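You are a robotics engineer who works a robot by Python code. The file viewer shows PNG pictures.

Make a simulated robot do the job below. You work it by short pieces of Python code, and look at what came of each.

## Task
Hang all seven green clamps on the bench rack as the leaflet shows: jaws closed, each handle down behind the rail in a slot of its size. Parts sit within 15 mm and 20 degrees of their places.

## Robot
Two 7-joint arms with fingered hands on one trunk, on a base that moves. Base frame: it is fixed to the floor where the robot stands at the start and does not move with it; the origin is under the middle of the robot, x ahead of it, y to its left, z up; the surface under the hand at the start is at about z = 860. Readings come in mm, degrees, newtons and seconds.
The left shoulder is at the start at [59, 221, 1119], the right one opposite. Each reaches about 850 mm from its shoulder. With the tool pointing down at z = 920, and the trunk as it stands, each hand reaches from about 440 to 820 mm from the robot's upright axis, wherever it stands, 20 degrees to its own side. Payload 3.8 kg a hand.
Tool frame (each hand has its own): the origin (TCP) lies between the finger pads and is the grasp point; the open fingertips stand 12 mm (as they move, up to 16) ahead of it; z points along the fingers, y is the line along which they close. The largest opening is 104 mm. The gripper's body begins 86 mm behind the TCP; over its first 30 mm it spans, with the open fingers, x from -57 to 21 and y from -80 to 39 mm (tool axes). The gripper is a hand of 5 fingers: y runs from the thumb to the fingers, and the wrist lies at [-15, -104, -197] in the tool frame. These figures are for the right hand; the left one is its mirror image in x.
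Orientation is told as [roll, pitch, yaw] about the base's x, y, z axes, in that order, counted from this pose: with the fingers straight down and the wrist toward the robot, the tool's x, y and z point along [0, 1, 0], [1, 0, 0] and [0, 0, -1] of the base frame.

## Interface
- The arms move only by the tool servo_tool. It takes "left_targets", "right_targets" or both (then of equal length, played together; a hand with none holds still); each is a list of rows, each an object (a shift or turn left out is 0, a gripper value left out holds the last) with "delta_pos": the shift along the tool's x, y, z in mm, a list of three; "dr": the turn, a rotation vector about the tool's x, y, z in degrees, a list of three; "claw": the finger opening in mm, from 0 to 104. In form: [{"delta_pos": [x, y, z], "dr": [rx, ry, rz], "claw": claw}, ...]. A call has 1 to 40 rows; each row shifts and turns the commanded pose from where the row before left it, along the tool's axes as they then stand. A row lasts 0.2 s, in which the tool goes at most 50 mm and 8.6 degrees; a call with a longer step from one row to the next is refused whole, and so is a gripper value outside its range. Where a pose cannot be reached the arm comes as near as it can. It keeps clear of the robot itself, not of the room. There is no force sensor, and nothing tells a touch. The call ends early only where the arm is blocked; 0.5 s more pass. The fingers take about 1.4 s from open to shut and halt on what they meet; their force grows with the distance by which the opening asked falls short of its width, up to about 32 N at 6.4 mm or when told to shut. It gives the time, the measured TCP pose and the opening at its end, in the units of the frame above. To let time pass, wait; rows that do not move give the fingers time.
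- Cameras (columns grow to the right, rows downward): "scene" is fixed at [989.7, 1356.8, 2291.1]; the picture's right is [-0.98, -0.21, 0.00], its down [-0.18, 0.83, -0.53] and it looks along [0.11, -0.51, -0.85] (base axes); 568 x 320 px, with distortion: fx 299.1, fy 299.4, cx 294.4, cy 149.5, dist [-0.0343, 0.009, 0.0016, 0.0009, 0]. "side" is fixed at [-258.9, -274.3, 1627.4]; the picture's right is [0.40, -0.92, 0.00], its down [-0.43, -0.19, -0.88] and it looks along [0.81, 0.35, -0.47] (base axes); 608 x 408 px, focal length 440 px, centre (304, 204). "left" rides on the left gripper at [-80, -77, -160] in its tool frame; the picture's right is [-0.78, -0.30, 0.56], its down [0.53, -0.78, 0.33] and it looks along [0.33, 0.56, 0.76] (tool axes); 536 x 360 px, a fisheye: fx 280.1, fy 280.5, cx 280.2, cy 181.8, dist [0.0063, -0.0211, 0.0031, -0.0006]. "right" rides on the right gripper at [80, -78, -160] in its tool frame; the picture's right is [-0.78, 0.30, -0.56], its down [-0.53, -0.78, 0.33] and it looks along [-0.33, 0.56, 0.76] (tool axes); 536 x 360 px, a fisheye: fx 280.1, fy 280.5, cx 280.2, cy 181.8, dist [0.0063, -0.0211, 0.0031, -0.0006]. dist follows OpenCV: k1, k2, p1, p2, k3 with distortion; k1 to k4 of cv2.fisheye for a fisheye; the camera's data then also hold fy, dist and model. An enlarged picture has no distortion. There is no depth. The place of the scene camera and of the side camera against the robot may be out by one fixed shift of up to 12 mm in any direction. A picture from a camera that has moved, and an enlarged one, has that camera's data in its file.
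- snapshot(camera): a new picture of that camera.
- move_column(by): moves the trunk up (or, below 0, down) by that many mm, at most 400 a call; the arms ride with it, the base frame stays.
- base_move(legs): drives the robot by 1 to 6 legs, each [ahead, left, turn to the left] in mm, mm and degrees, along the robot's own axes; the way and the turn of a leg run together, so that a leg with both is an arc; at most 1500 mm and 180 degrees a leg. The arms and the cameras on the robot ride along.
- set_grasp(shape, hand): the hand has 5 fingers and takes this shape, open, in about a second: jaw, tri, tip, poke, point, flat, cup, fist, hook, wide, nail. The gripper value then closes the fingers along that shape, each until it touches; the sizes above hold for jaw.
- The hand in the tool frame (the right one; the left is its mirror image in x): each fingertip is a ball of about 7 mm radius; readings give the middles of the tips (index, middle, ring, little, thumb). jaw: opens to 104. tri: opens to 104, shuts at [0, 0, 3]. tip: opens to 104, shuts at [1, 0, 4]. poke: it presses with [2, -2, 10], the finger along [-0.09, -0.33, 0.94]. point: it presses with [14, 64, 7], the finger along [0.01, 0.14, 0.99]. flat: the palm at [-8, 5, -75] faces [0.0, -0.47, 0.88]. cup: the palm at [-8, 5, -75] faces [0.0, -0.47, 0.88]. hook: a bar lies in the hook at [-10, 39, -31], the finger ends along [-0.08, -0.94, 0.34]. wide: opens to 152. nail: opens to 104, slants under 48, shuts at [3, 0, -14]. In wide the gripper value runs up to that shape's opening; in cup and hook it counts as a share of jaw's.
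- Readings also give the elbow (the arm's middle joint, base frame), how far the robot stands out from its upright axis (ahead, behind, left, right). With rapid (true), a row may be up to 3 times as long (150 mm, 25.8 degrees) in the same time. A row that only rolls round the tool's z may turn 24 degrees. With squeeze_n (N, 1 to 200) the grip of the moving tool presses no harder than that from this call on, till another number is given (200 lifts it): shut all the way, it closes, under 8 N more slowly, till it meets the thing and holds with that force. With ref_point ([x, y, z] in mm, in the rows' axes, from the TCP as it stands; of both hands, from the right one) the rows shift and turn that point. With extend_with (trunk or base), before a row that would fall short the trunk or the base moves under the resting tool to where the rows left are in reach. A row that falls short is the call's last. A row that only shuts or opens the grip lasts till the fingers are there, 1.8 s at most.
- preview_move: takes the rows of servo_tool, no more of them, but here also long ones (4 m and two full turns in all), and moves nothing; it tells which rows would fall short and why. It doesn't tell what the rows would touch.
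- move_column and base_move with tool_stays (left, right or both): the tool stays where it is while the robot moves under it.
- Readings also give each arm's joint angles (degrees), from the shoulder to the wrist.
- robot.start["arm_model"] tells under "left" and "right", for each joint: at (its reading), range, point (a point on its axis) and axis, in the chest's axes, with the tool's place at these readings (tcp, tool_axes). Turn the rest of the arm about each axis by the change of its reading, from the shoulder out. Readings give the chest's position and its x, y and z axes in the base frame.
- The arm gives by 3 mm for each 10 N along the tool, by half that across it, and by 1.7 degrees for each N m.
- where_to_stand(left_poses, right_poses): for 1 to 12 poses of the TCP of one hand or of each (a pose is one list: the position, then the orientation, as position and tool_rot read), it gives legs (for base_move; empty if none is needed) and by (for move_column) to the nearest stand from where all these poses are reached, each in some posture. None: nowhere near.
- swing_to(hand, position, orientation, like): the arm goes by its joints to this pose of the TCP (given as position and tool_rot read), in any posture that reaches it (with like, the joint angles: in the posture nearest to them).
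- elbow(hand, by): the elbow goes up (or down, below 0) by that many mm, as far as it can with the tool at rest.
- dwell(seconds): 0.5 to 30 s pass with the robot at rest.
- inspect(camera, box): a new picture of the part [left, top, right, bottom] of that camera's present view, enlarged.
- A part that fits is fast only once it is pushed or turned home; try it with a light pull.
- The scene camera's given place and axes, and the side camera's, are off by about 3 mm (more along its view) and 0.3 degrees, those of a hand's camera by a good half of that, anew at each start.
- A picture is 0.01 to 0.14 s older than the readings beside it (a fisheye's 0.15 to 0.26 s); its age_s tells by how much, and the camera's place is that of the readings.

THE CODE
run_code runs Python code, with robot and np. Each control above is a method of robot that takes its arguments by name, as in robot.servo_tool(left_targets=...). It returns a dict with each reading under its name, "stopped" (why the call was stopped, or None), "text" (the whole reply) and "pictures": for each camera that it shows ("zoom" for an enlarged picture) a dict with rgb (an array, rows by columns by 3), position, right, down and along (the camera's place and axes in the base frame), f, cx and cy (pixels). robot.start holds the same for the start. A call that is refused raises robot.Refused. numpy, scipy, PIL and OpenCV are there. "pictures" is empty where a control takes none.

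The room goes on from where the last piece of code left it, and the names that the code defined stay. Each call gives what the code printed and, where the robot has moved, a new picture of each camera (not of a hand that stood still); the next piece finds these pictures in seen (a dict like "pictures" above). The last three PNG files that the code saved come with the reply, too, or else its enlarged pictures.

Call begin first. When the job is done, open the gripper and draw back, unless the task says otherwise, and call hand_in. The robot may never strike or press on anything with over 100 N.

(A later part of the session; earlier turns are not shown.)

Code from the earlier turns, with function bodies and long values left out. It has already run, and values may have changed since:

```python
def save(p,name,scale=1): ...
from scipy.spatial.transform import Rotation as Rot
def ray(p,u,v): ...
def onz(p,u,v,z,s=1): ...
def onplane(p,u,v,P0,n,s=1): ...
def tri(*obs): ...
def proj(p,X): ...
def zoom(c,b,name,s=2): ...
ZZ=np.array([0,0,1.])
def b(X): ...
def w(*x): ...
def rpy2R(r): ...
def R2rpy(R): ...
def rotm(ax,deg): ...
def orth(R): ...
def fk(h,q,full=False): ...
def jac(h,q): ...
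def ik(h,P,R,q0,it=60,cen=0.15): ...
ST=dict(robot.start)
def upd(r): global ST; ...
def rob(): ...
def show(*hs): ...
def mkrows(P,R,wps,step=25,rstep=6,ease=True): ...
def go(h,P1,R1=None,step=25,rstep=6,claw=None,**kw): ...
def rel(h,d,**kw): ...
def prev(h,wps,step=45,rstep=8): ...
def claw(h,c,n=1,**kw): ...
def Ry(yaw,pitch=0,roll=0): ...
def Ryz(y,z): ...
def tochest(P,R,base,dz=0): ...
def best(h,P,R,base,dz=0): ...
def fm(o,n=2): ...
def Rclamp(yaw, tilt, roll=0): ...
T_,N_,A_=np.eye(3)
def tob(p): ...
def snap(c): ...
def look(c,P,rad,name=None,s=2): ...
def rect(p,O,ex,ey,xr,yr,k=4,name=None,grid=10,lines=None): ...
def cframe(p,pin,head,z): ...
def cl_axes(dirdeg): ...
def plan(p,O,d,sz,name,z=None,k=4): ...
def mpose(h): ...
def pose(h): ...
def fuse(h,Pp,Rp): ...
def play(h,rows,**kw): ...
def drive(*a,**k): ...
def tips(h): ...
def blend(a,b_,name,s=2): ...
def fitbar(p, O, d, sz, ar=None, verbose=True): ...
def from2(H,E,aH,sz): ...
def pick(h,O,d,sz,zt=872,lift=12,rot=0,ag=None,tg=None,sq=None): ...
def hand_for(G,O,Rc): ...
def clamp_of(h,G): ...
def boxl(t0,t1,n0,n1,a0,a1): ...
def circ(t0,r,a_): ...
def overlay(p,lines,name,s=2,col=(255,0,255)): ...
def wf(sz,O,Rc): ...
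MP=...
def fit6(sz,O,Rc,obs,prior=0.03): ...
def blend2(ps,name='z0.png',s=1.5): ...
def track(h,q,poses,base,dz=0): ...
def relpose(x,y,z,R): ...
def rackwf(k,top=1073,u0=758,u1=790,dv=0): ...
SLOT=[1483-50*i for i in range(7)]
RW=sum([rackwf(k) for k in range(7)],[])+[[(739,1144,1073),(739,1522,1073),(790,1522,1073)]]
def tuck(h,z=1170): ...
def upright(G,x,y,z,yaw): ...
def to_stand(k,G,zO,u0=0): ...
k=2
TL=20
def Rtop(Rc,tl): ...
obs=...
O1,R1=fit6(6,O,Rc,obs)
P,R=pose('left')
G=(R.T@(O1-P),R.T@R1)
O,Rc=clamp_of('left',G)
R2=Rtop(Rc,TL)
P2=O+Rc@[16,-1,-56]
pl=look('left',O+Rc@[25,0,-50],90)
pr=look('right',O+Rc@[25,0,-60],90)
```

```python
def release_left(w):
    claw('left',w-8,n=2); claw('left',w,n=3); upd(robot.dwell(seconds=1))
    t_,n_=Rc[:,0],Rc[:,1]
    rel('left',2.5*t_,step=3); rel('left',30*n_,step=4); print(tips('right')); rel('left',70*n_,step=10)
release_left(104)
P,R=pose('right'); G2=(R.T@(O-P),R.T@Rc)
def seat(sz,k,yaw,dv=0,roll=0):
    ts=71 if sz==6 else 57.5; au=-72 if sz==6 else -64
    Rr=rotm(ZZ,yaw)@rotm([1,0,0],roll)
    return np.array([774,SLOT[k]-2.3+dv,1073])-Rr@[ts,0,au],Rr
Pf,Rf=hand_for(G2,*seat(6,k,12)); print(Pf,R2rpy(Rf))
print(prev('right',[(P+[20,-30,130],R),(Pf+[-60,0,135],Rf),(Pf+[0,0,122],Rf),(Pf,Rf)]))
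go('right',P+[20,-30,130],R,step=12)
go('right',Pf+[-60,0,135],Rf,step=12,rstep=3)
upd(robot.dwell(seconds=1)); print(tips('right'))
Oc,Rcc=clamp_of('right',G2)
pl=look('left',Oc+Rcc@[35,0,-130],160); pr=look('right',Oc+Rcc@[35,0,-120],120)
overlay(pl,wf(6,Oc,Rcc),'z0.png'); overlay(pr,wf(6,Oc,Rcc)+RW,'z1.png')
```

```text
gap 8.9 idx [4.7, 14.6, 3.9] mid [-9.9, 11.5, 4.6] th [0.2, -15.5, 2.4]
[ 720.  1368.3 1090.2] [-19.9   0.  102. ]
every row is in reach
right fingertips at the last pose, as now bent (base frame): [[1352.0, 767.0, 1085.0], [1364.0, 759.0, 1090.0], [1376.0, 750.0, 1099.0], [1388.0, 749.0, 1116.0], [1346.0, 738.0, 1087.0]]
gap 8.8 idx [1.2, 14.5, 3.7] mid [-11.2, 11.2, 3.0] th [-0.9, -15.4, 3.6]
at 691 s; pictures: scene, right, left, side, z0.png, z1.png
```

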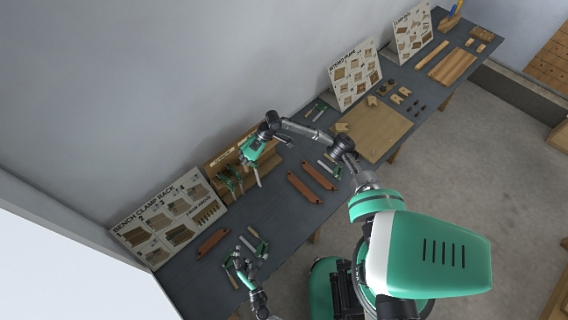

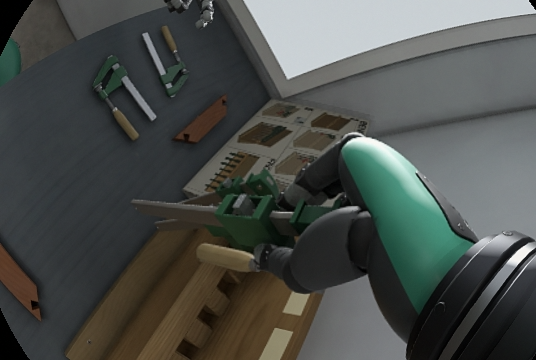

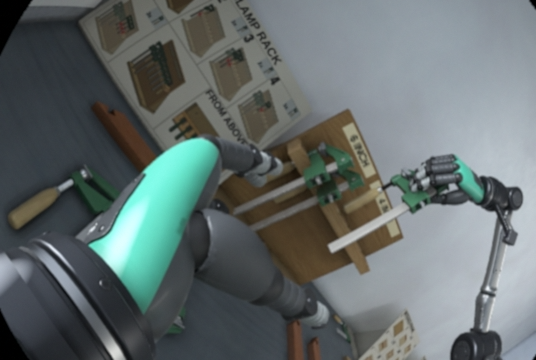

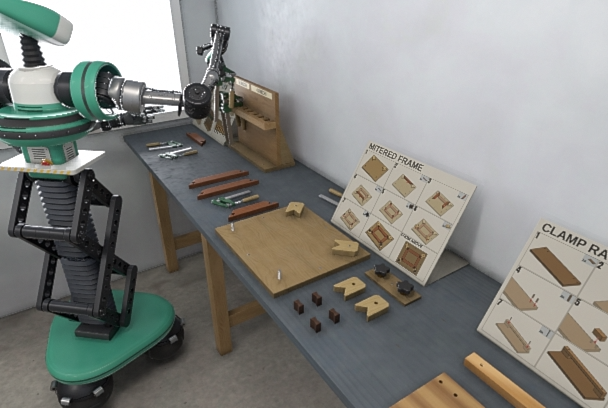

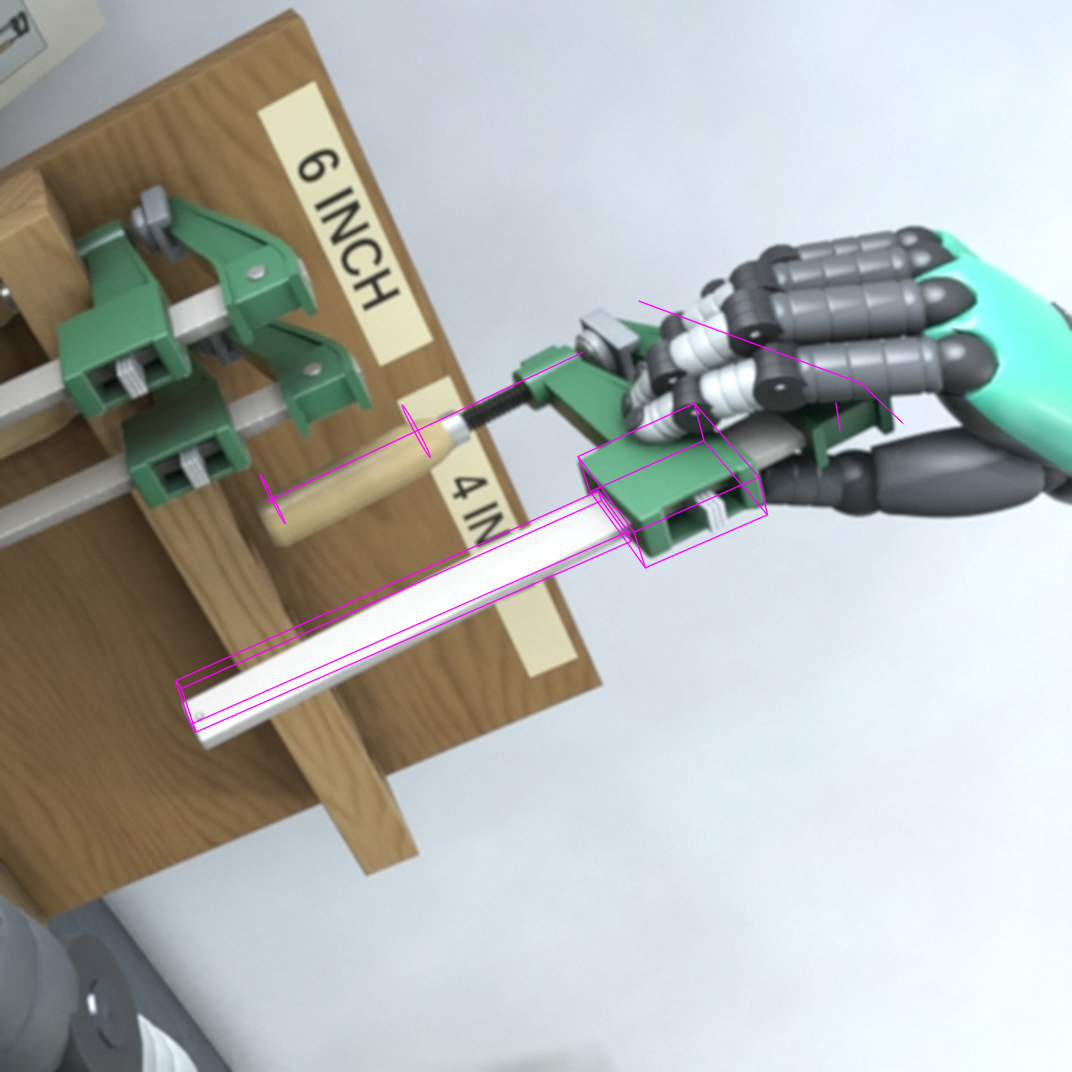

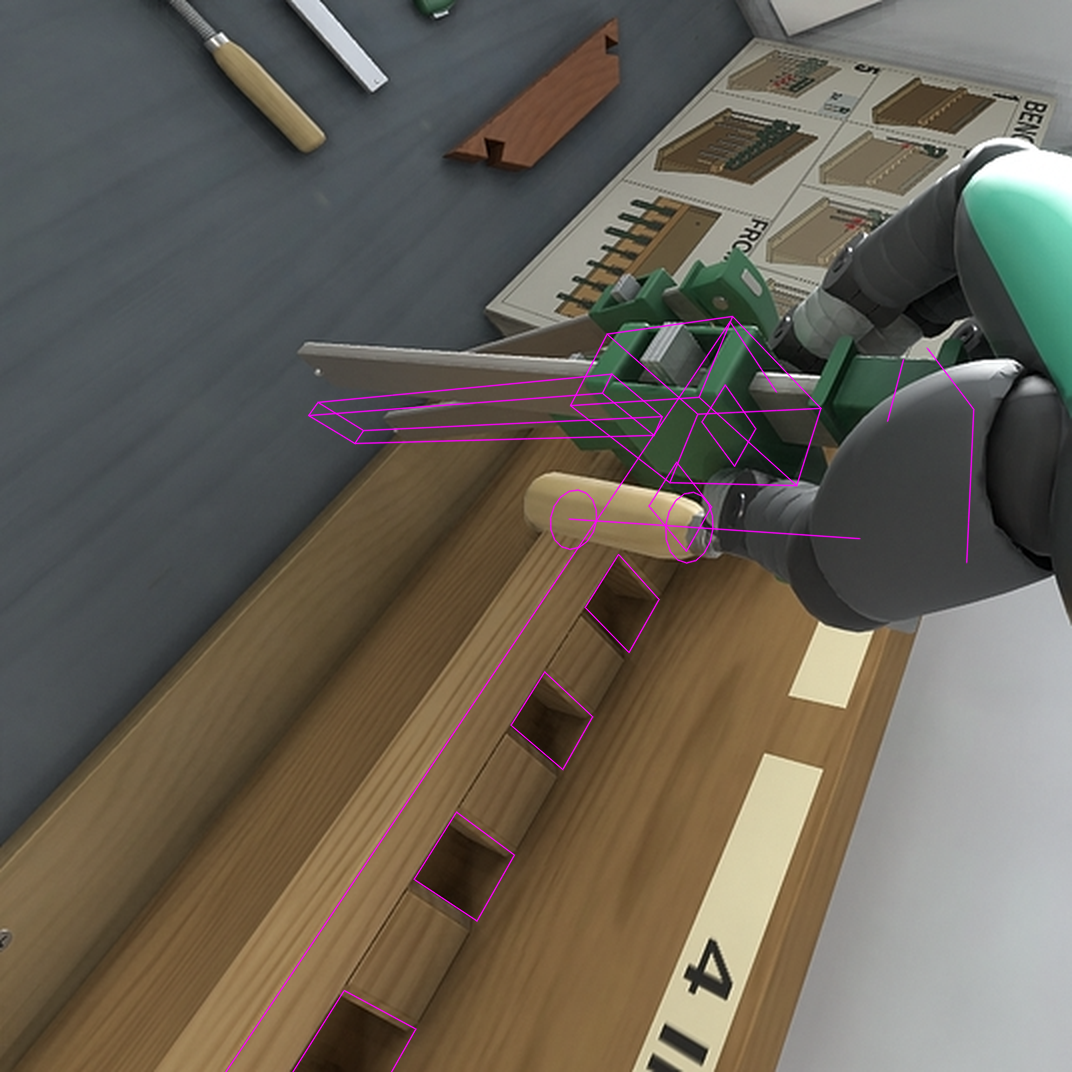

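```python
MP[6]['pad']=(72,0,-40)
obs=[(pl,'pin+',199,716),(pl,'fer',455,429),(pl,'tab',715,510),(pl,'hc',281,524),(pl,'pad',612,342),(pr,'pin-',318,372),(pr,'hc',551,503),(pr,'fer',700,536),(pr,'tab',668,348)]
O1,R1=fit6(6,Oc,Rcc,obs); print(np.degrees(Rot.from_matrix(Rcc.T@R1).as_rotvec()))
P,R=pose('right'); G2=(R.T@(O1-P),R.T@R1); print('tcp in clamp',R1.T@(P-O1))
Pf,Rf=hand_for(G2,*seat(6,k,12)); print(Pf,R2rpy(Rf))
go('right',Pf+[-25,0,132],Rf,step=8,rstep=2)
upd(robot.dwell(seconds=0.5)); print(tips('right'))
Oc,Rcc=clamp_of('right',G2)
pl=look('left',Oc+Rcc@[35,0,-130],150); pr=look('right',Oc+Rcc@[35,0,-140],100)
overlay(pl,wf(6,Oc,Rcc),'z0.png'); overlay(pr,wf(6,Oc,Rcc)+RW,'z1.png')
```

```text
O [ 655.  1365.2 1281.2] rpy [2.9 6.9 5.3] res [0.9 0.5 1.4 2.4 0.8 0.6 1.7 2.1 0.8]
[ 3.3  6.8 -6.9]
tcp in clamp [ 12.3   0.1 -54.8]
[ 716.6 1368.6 1090.2] [-26.5   3.7 108.6]
gap 8.7 idx [1.2, 14.5, 3.7] mid [-11.2, 11.2, 3.0] th [-0.9, -15.4, 3.6]
at 693 s; pictures: scene, right, side, z0.png, z1.png
```

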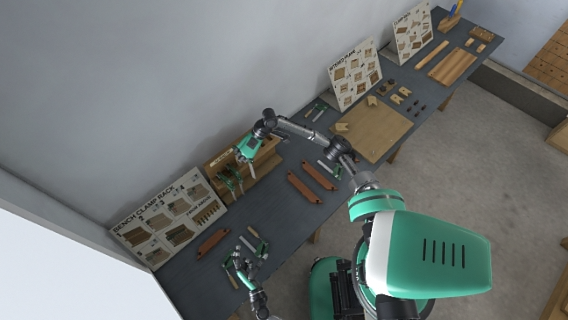

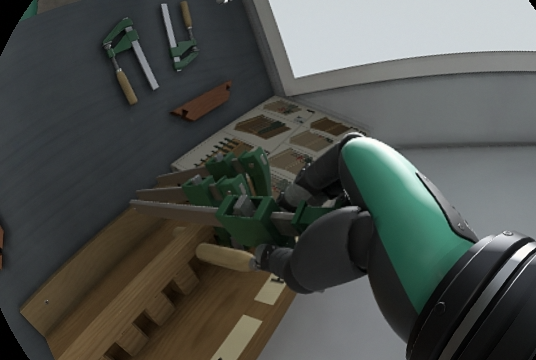

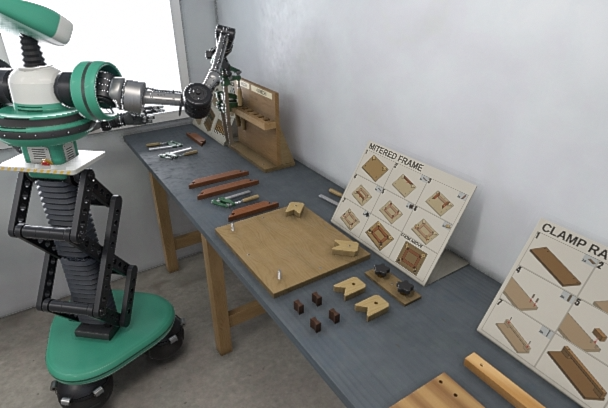

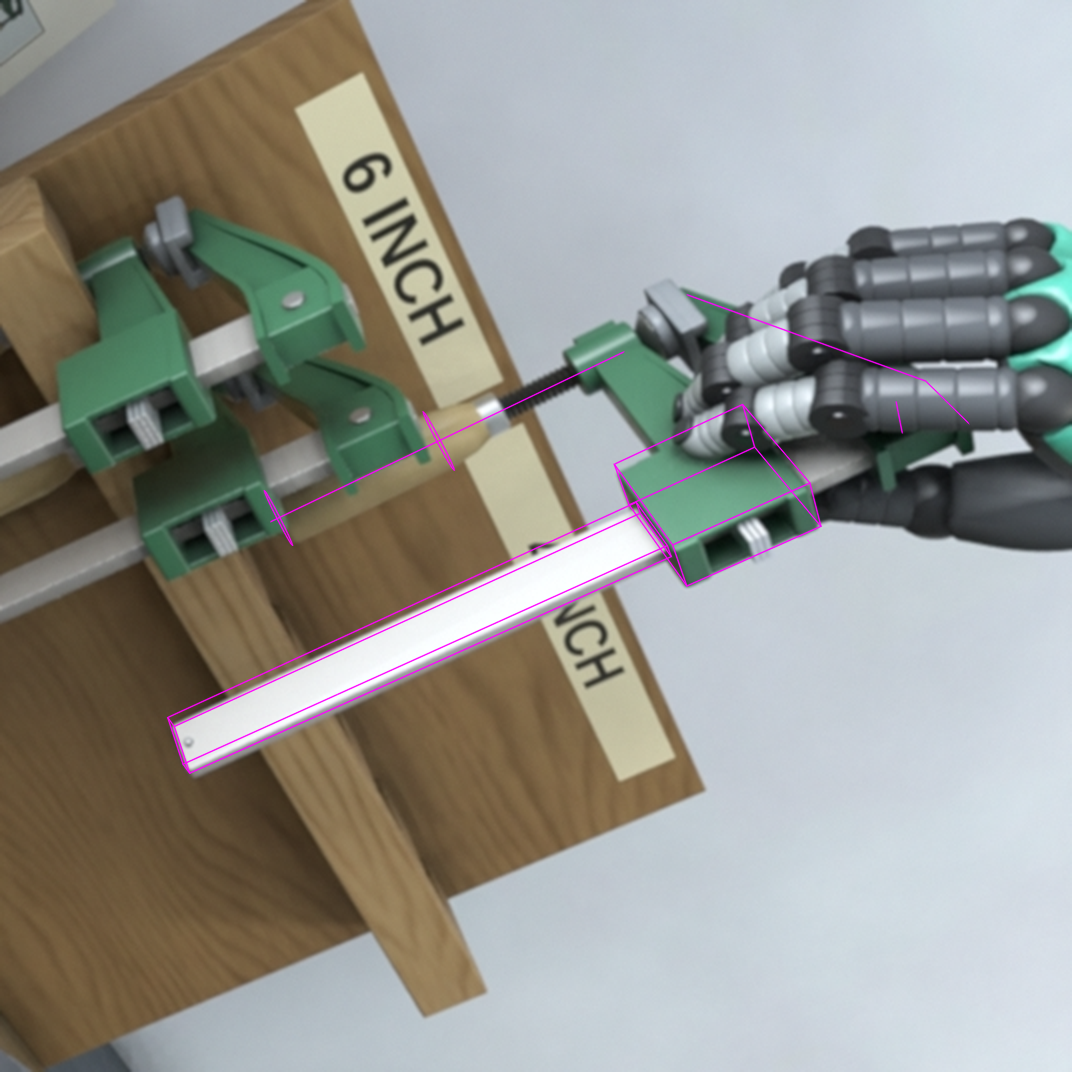

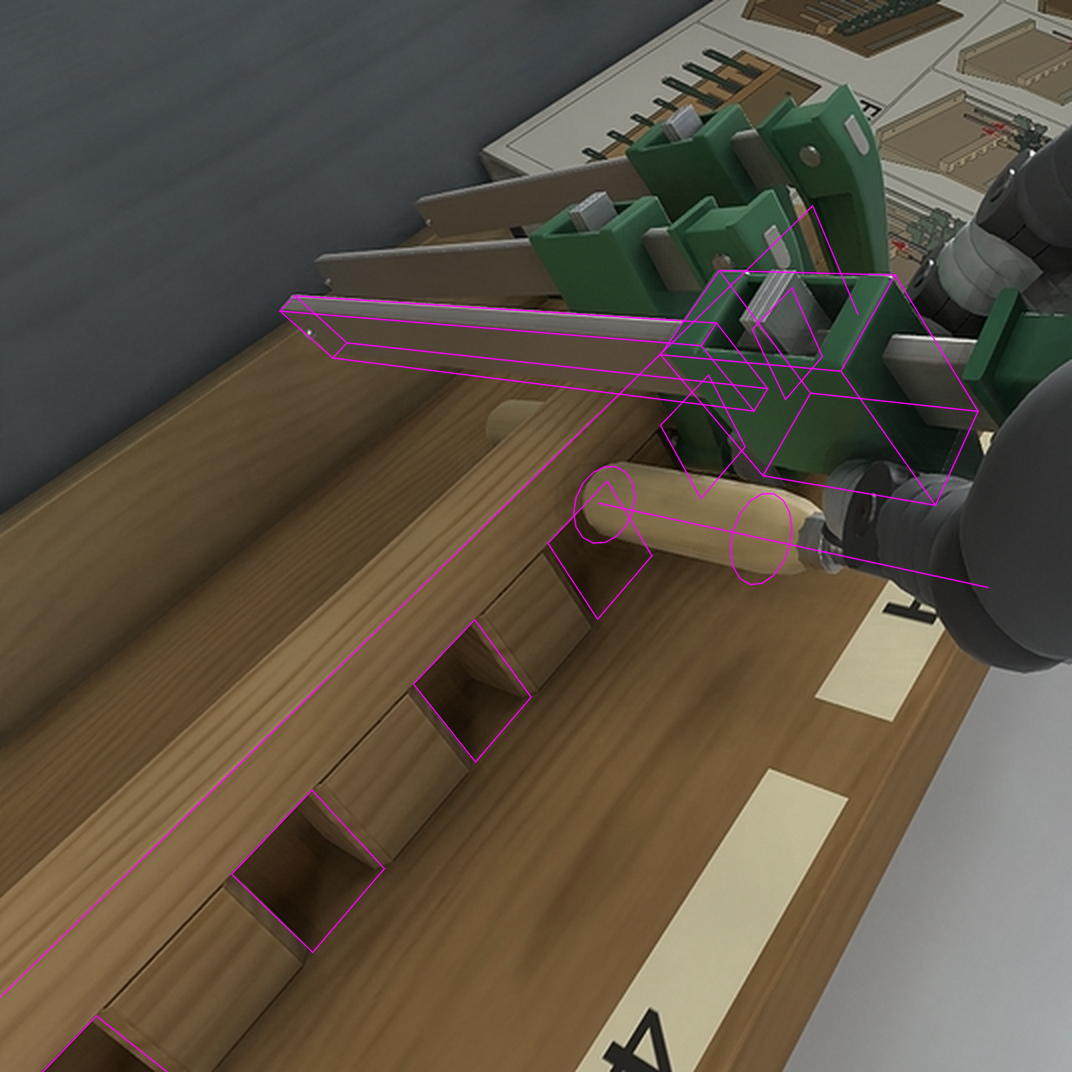

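```python
Pf=Pf+[0,1,0]
go('right',Pf+[-1,0,121],Rf,step=5); upd(robot.dwell(seconds=0.5))
Oc,Rcc=clamp_of('right',G2); HE=Oc+Rcc@[71,0,-186]; print(HE,pose('right')[0]-Pf)
def foot(sz,Oc,Rcc,z=1073):
    ts,r=(71,11) if sz==6 else (57.5,8.7); c=Oc+Rcc@[ts,0,-186 if sz==6 else -164]
    return [[(c[0]+r*np.cos(x),c[1]+r*np.sin(x),z) for x in np.linspace(0,2*np.pi,25)]]
pr=look('right',HE,45); overlay(pr,wf(6,Oc,Rcc)+RW+foot(6,Oc,Rcc),'z1.png')
```

```text
[ 773.1 1381.6 1079.9] [ -1.   -0.2 120.8]
at 696 s; pictures: scene, right, side, z1.png
```

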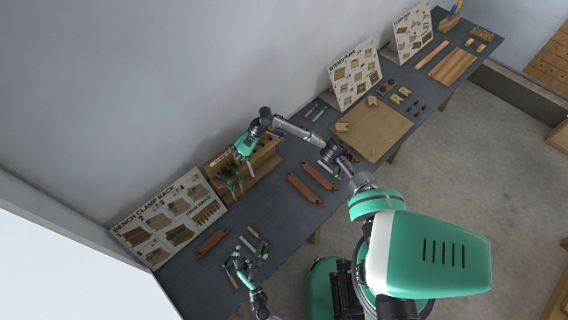

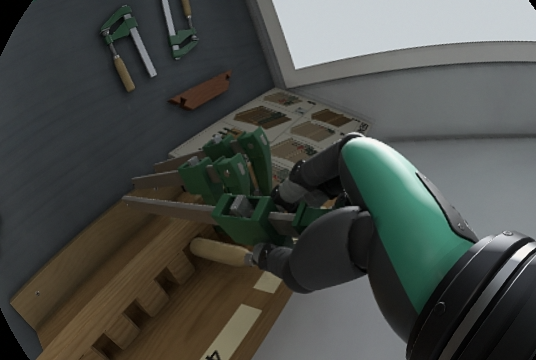

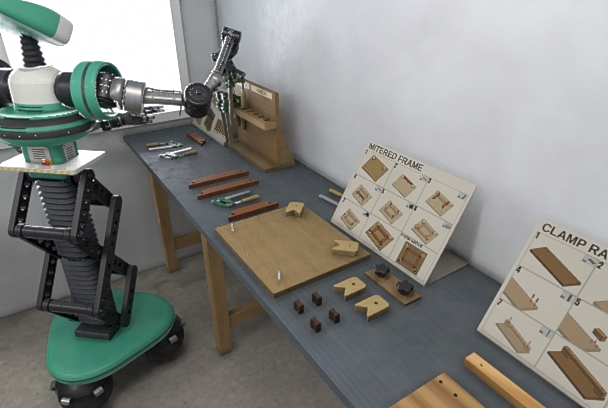

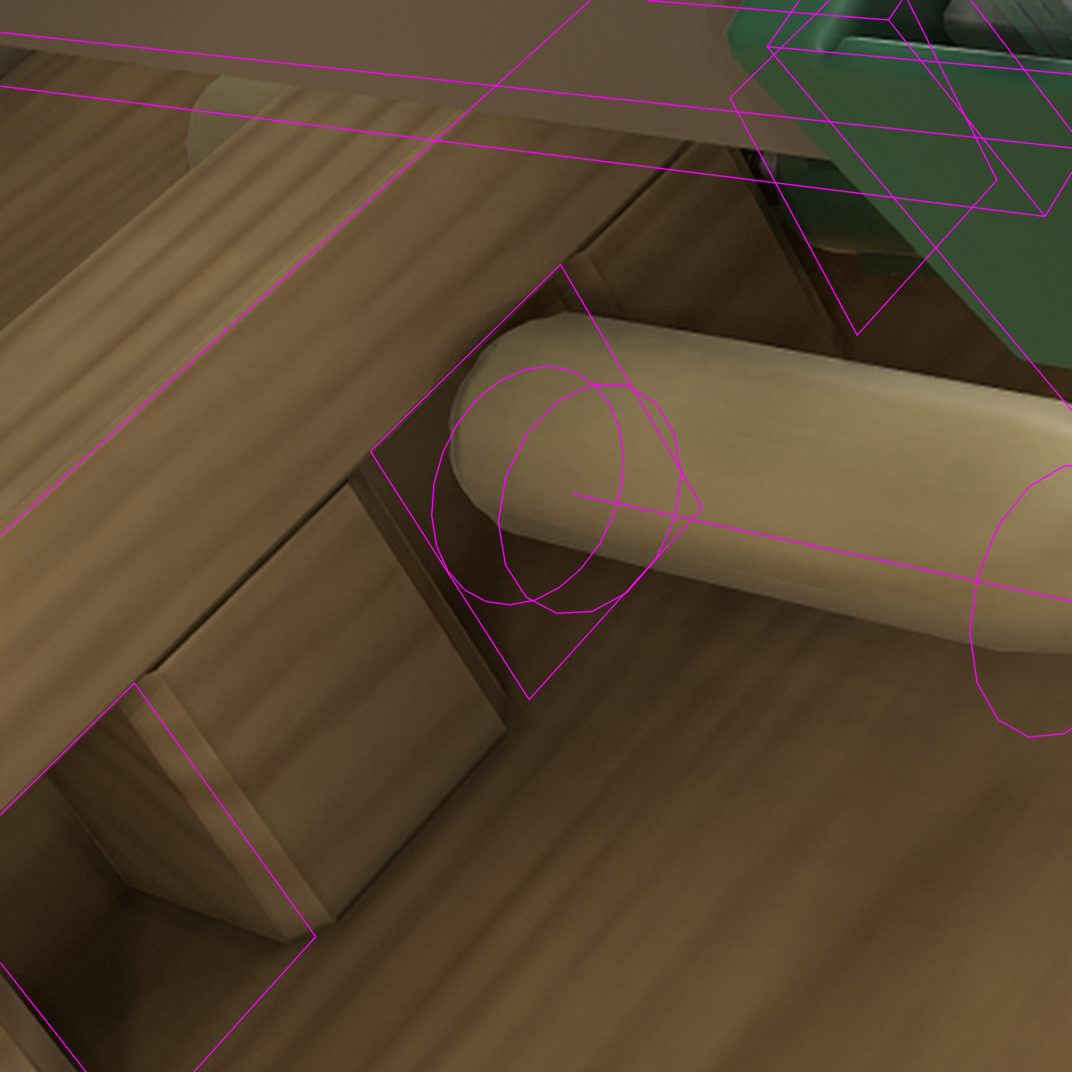

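```python
def creep(G2,deg):
    P,R=pose('right'); Oc,Rcc=clamp_of('right',G2); Rr=rotm(Rcc[:,1],deg); C=P+R@[0,0,3]
    O1=C+Rr@(Oc-C); return (R.T@(O1-P),R.T@Rr@Rcc)
G2=creep(G2,3.7)
Pf,Rf=hand_for(G2,*seat(6,k,12,dv=1.2)); print(Pf,R2rpy(Rf))
go('right',Pf+[0,0,119],Rf,step=3,rstep=1.5)
Oc,Rcc=clamp_of('right',G2); HE=Oc+Rcc@[71,0,-186]; print(HE,pose('right')[0]-Pf,tips('right'))
pr=look('right',HE,45); overlay(pr,wf(6,Oc,Rcc)+RW+foot(6,Oc,Rcc),'z1.png')
```

```text
[ 716.4 1369.8 1090.1] [-30.2   4.2 108.4]
[ 773.5 1381.8 1078.2] [ -0.5   0.1 119.2] gap 8.7 idx [6.0, 13.7, 4.3] mid [-11.2, 11.2, 3.0] th [0.4, -15.6, 2.3]
at 698 s; pictures: scene, right, side, z1.png
```

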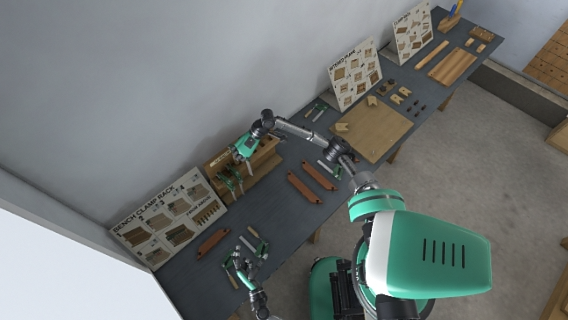

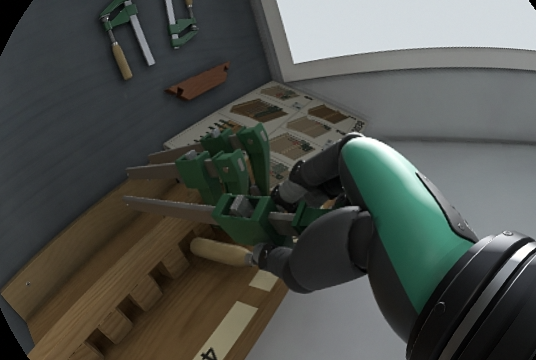

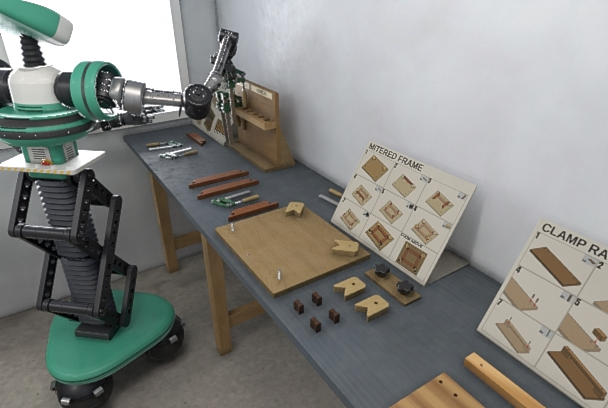

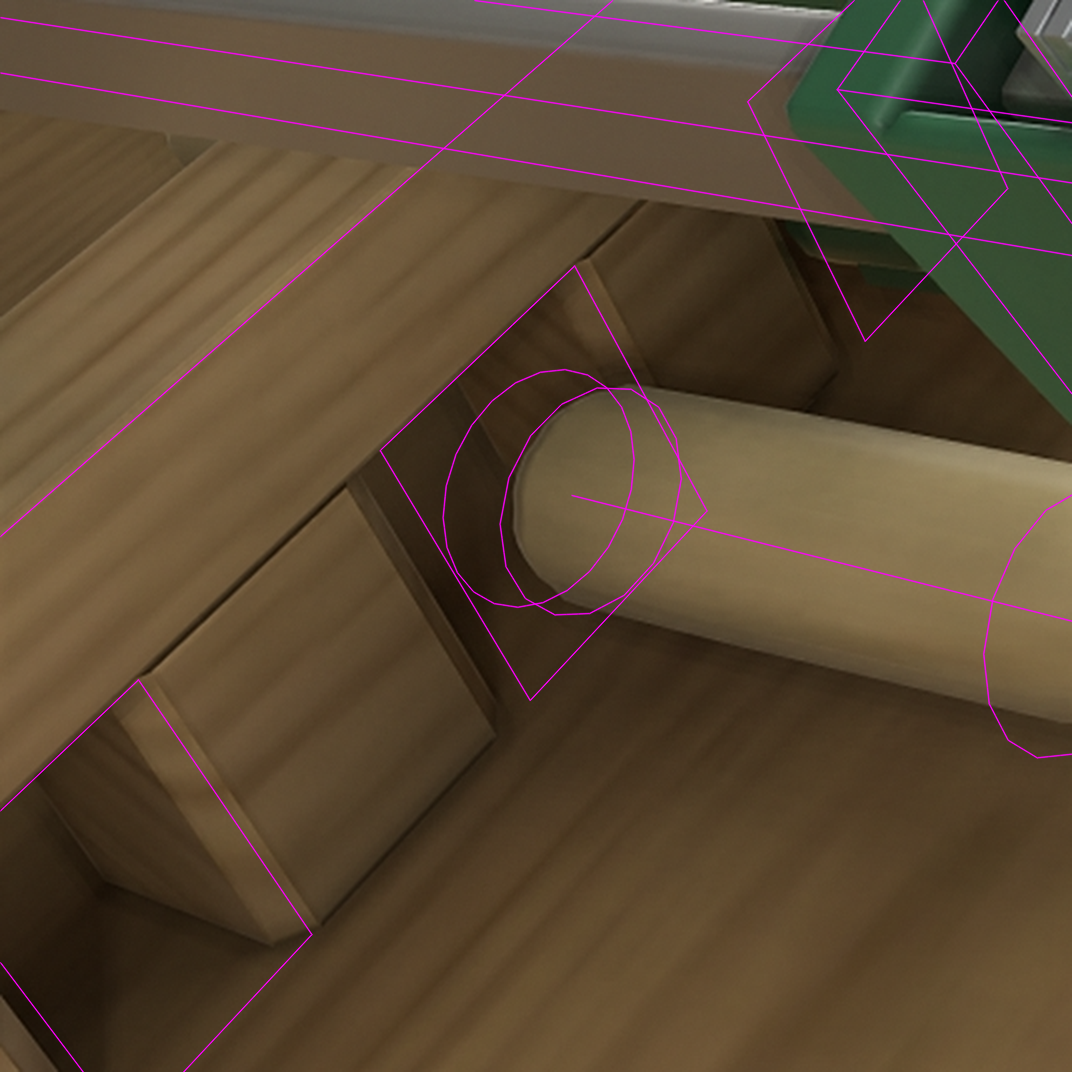

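```python
Pf=Pf+[0,-0.8,0]
go('right',Pf+[0,0,85],Rf,step=4); print(tips('right'),pose('right')[0]-Pf)
go('right',Pf+[0,0,25],Rf,step=5); print(tips('right'),pose('right')[0]-Pf)
Oc,Rcc=clamp_of('right',G2); Pv=np.array([715,1400,1080.])
pl=look('left',Pv,140); pr=look('right',Oc+Rcc@[20,15,-70],90)
overlay(pl,wf(6,Oc,Rcc),'z0.png'); overlay(pr,wf(6,Oc,Rcc)+RW,'z1.png')
```

```text
gap 8.4 idx [6.5, 13.4, 4.4] mid [-11.5, 12.0, 3.9] th [0.4, -15.6, 2.3] [ 0.1 -0.2 85.6]
gap 8.4 idx [6.5, 13.4, 4.4] mid [-11.6, 11.8, 3.4] th [0.4, -15.6, 2.3] [-0.3 -0.3 25.2]
at 703 s; pictures: scene, right, side, z0.png, z1.png
```

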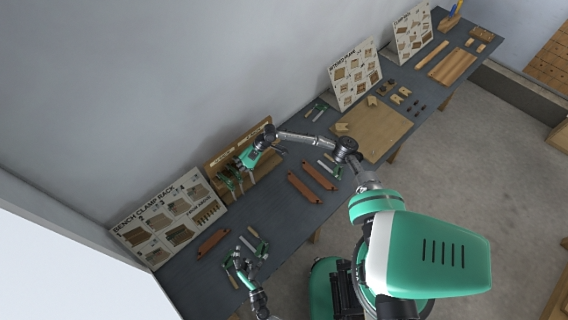

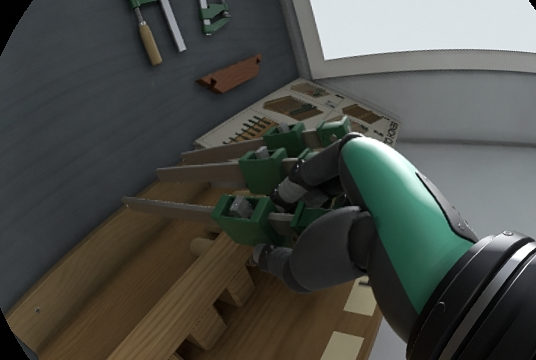

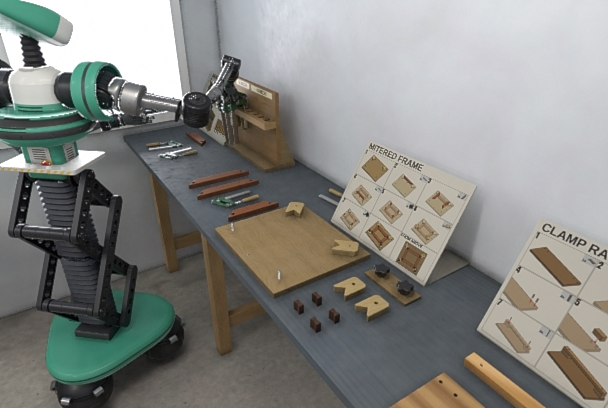

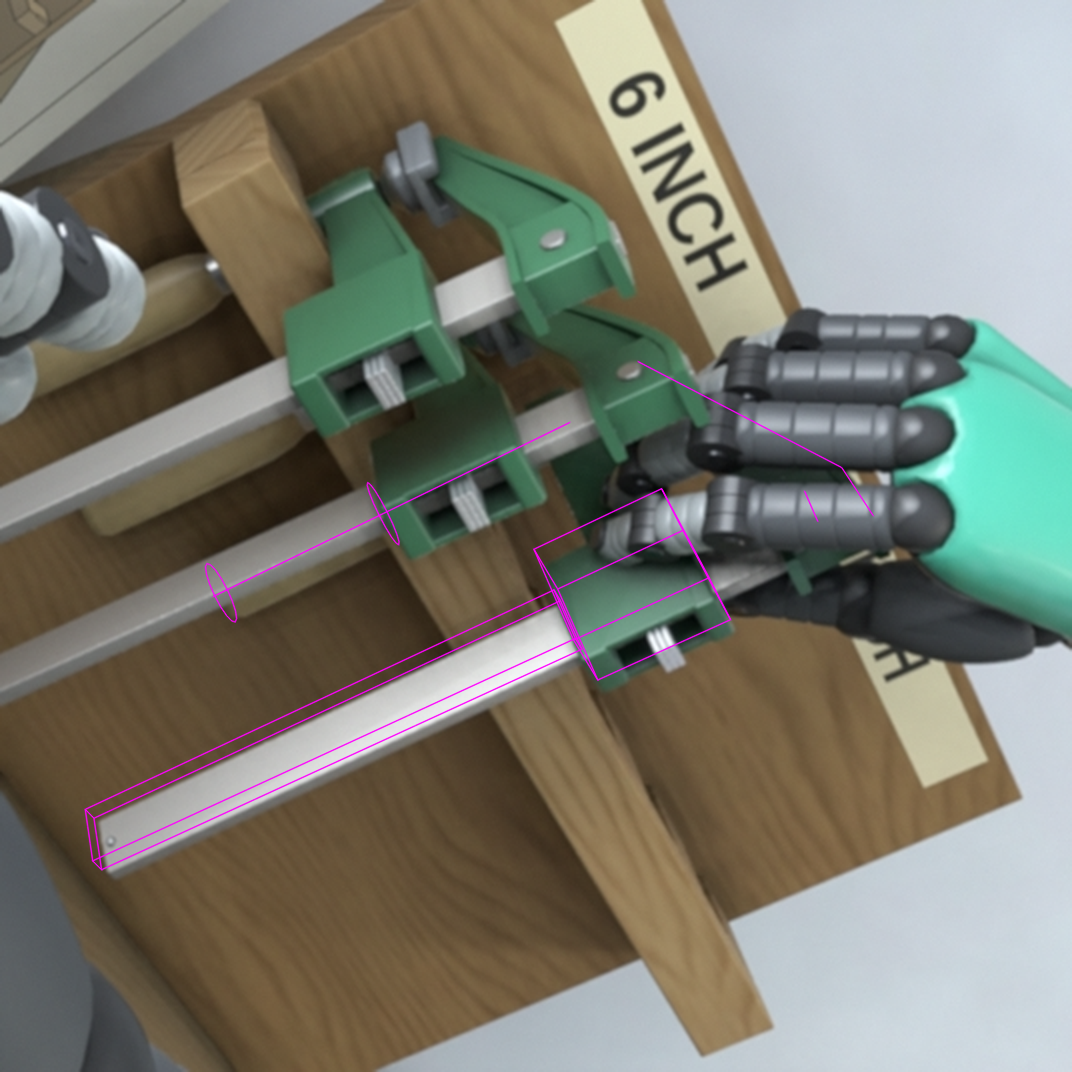

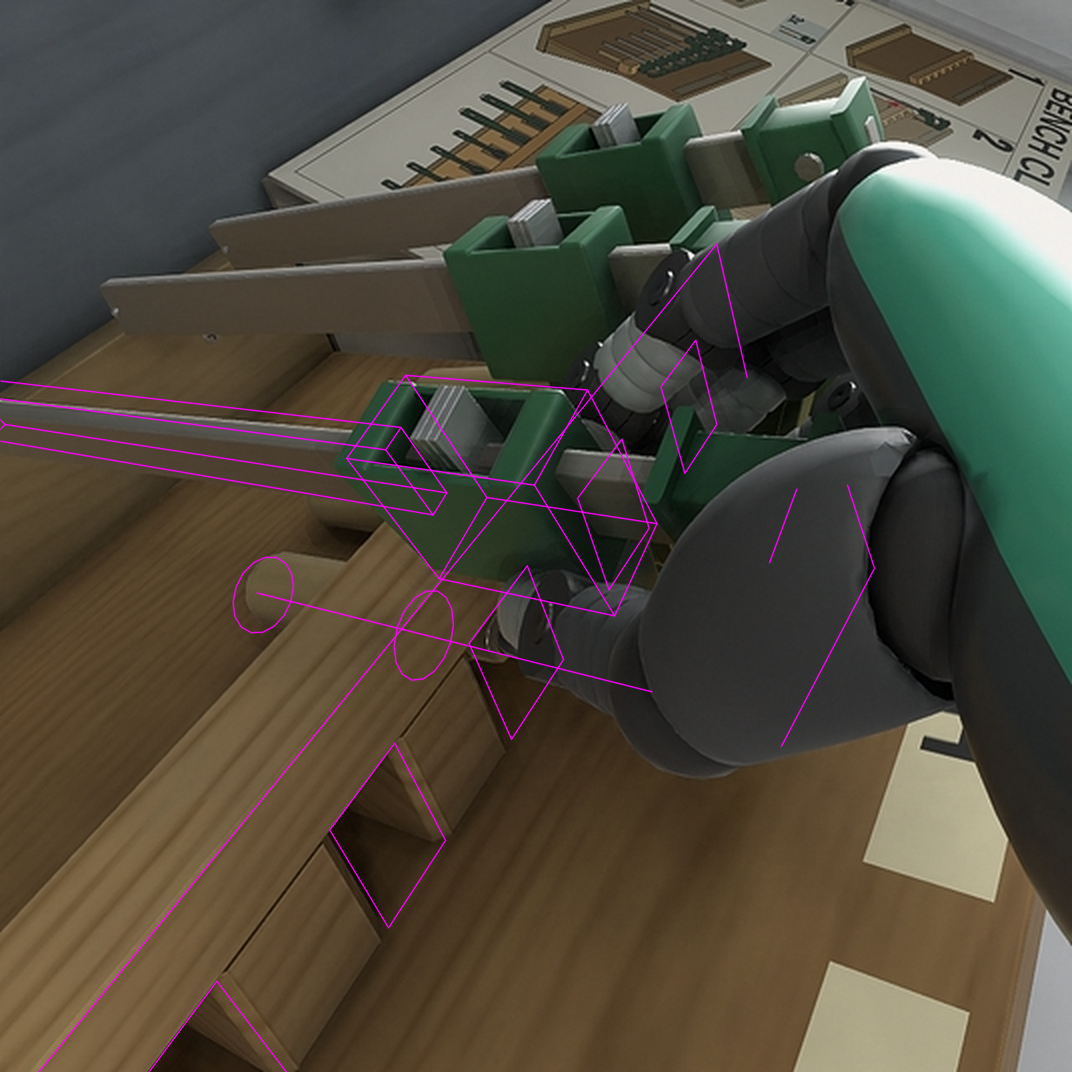

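```python
go('right',Pf+[0,0,6],Rf,step=4); go('right',Pf+[0,0,-3],Rf,step=2.5); print(tips('right'),pose('right')[0]-Pf)
p0=look('left',Pv,140)
for c in (14,19,25): claw('right',c,n=2); print(tips('right'))
p1=look('left',Pv,140)
rel('right',-15*Rf[:,2]+[0,-1,0],step=3); print(tips('right')); p2=look('left',Pv,140)
blend2([pl,p0,p1,p2],'z0.png',1.0)
```

```text
gap 8.5 idx [5.5, 13.6, 3.9] mid [-11.6, 11.8, 3.4] th [-0.7, -14.8, 4.0] [-0.3  0.1 -1.9]
gap 14.0 idx [5.5, 13.6, 3.9] mid [-10.8, 14.3, 4.3] th [-1.4, -17.7, 3.1]
gap 19.6 idx [5.4, 15.0, 4.0] mid [-10.9, 17.6, 4.5] th [-0.6, -20.8, 3.1]
gap 24.2 idx [6.1, 19.0, 3.9] mid [-11.2, 19.9, 4.0] th [0.7, -20.2, 3.4]
gap 24.1 idx [6.1, 19.0, 3.9] mid [-11.2, 19.9, 4.0] th [0.7, -20.2, 3.4]
at 712 s; pictures: scene, right, side, z0.png
```

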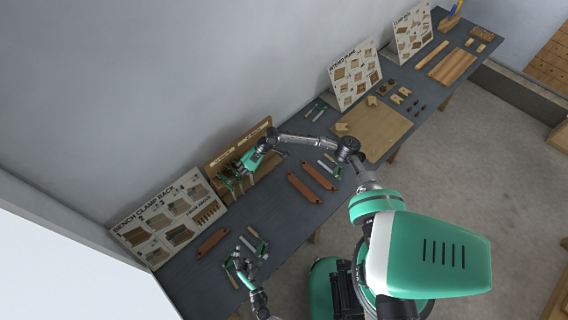

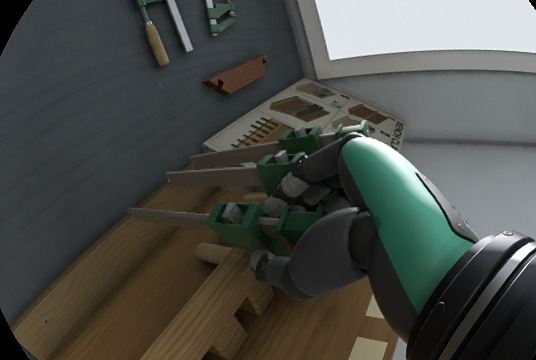

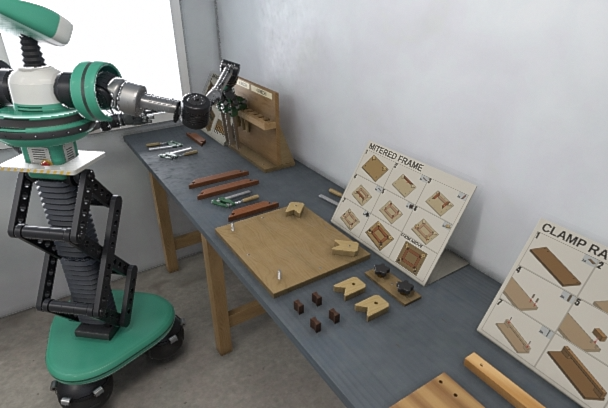

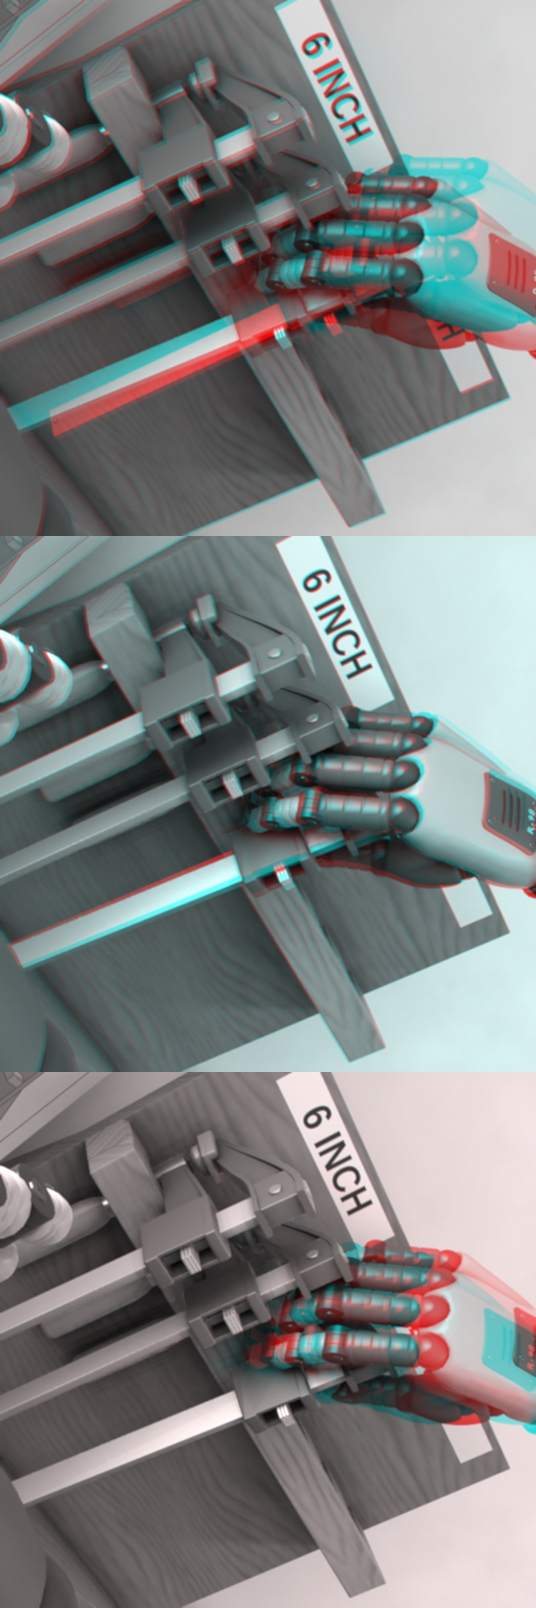

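```python
rel('right',-65*Rf[:,2],step=6); print(tips('right'))
rel('right',[-60,-40,20],step=15); upd(robot.dwell(seconds=0.5))
OAr,RAr=seat(6,2,12)
pl=look('left',OAr+[20,20,-110],170); pr=look('right',OAr+[20,20,-90],130)
overlay(pl,wf(6,OAr,RAr),'z0.png'); overlay(pr,wf(6,OAr,RAr),'z1.png')
```

```text
gap 24.1 idx [6.1, 19.0, 3.9] mid [-11.2, 19.9, 4.0] th [0.7, -20.2, 3.4]
at 718 s; pictures: scene, right, side, z0.png, z1.png
```

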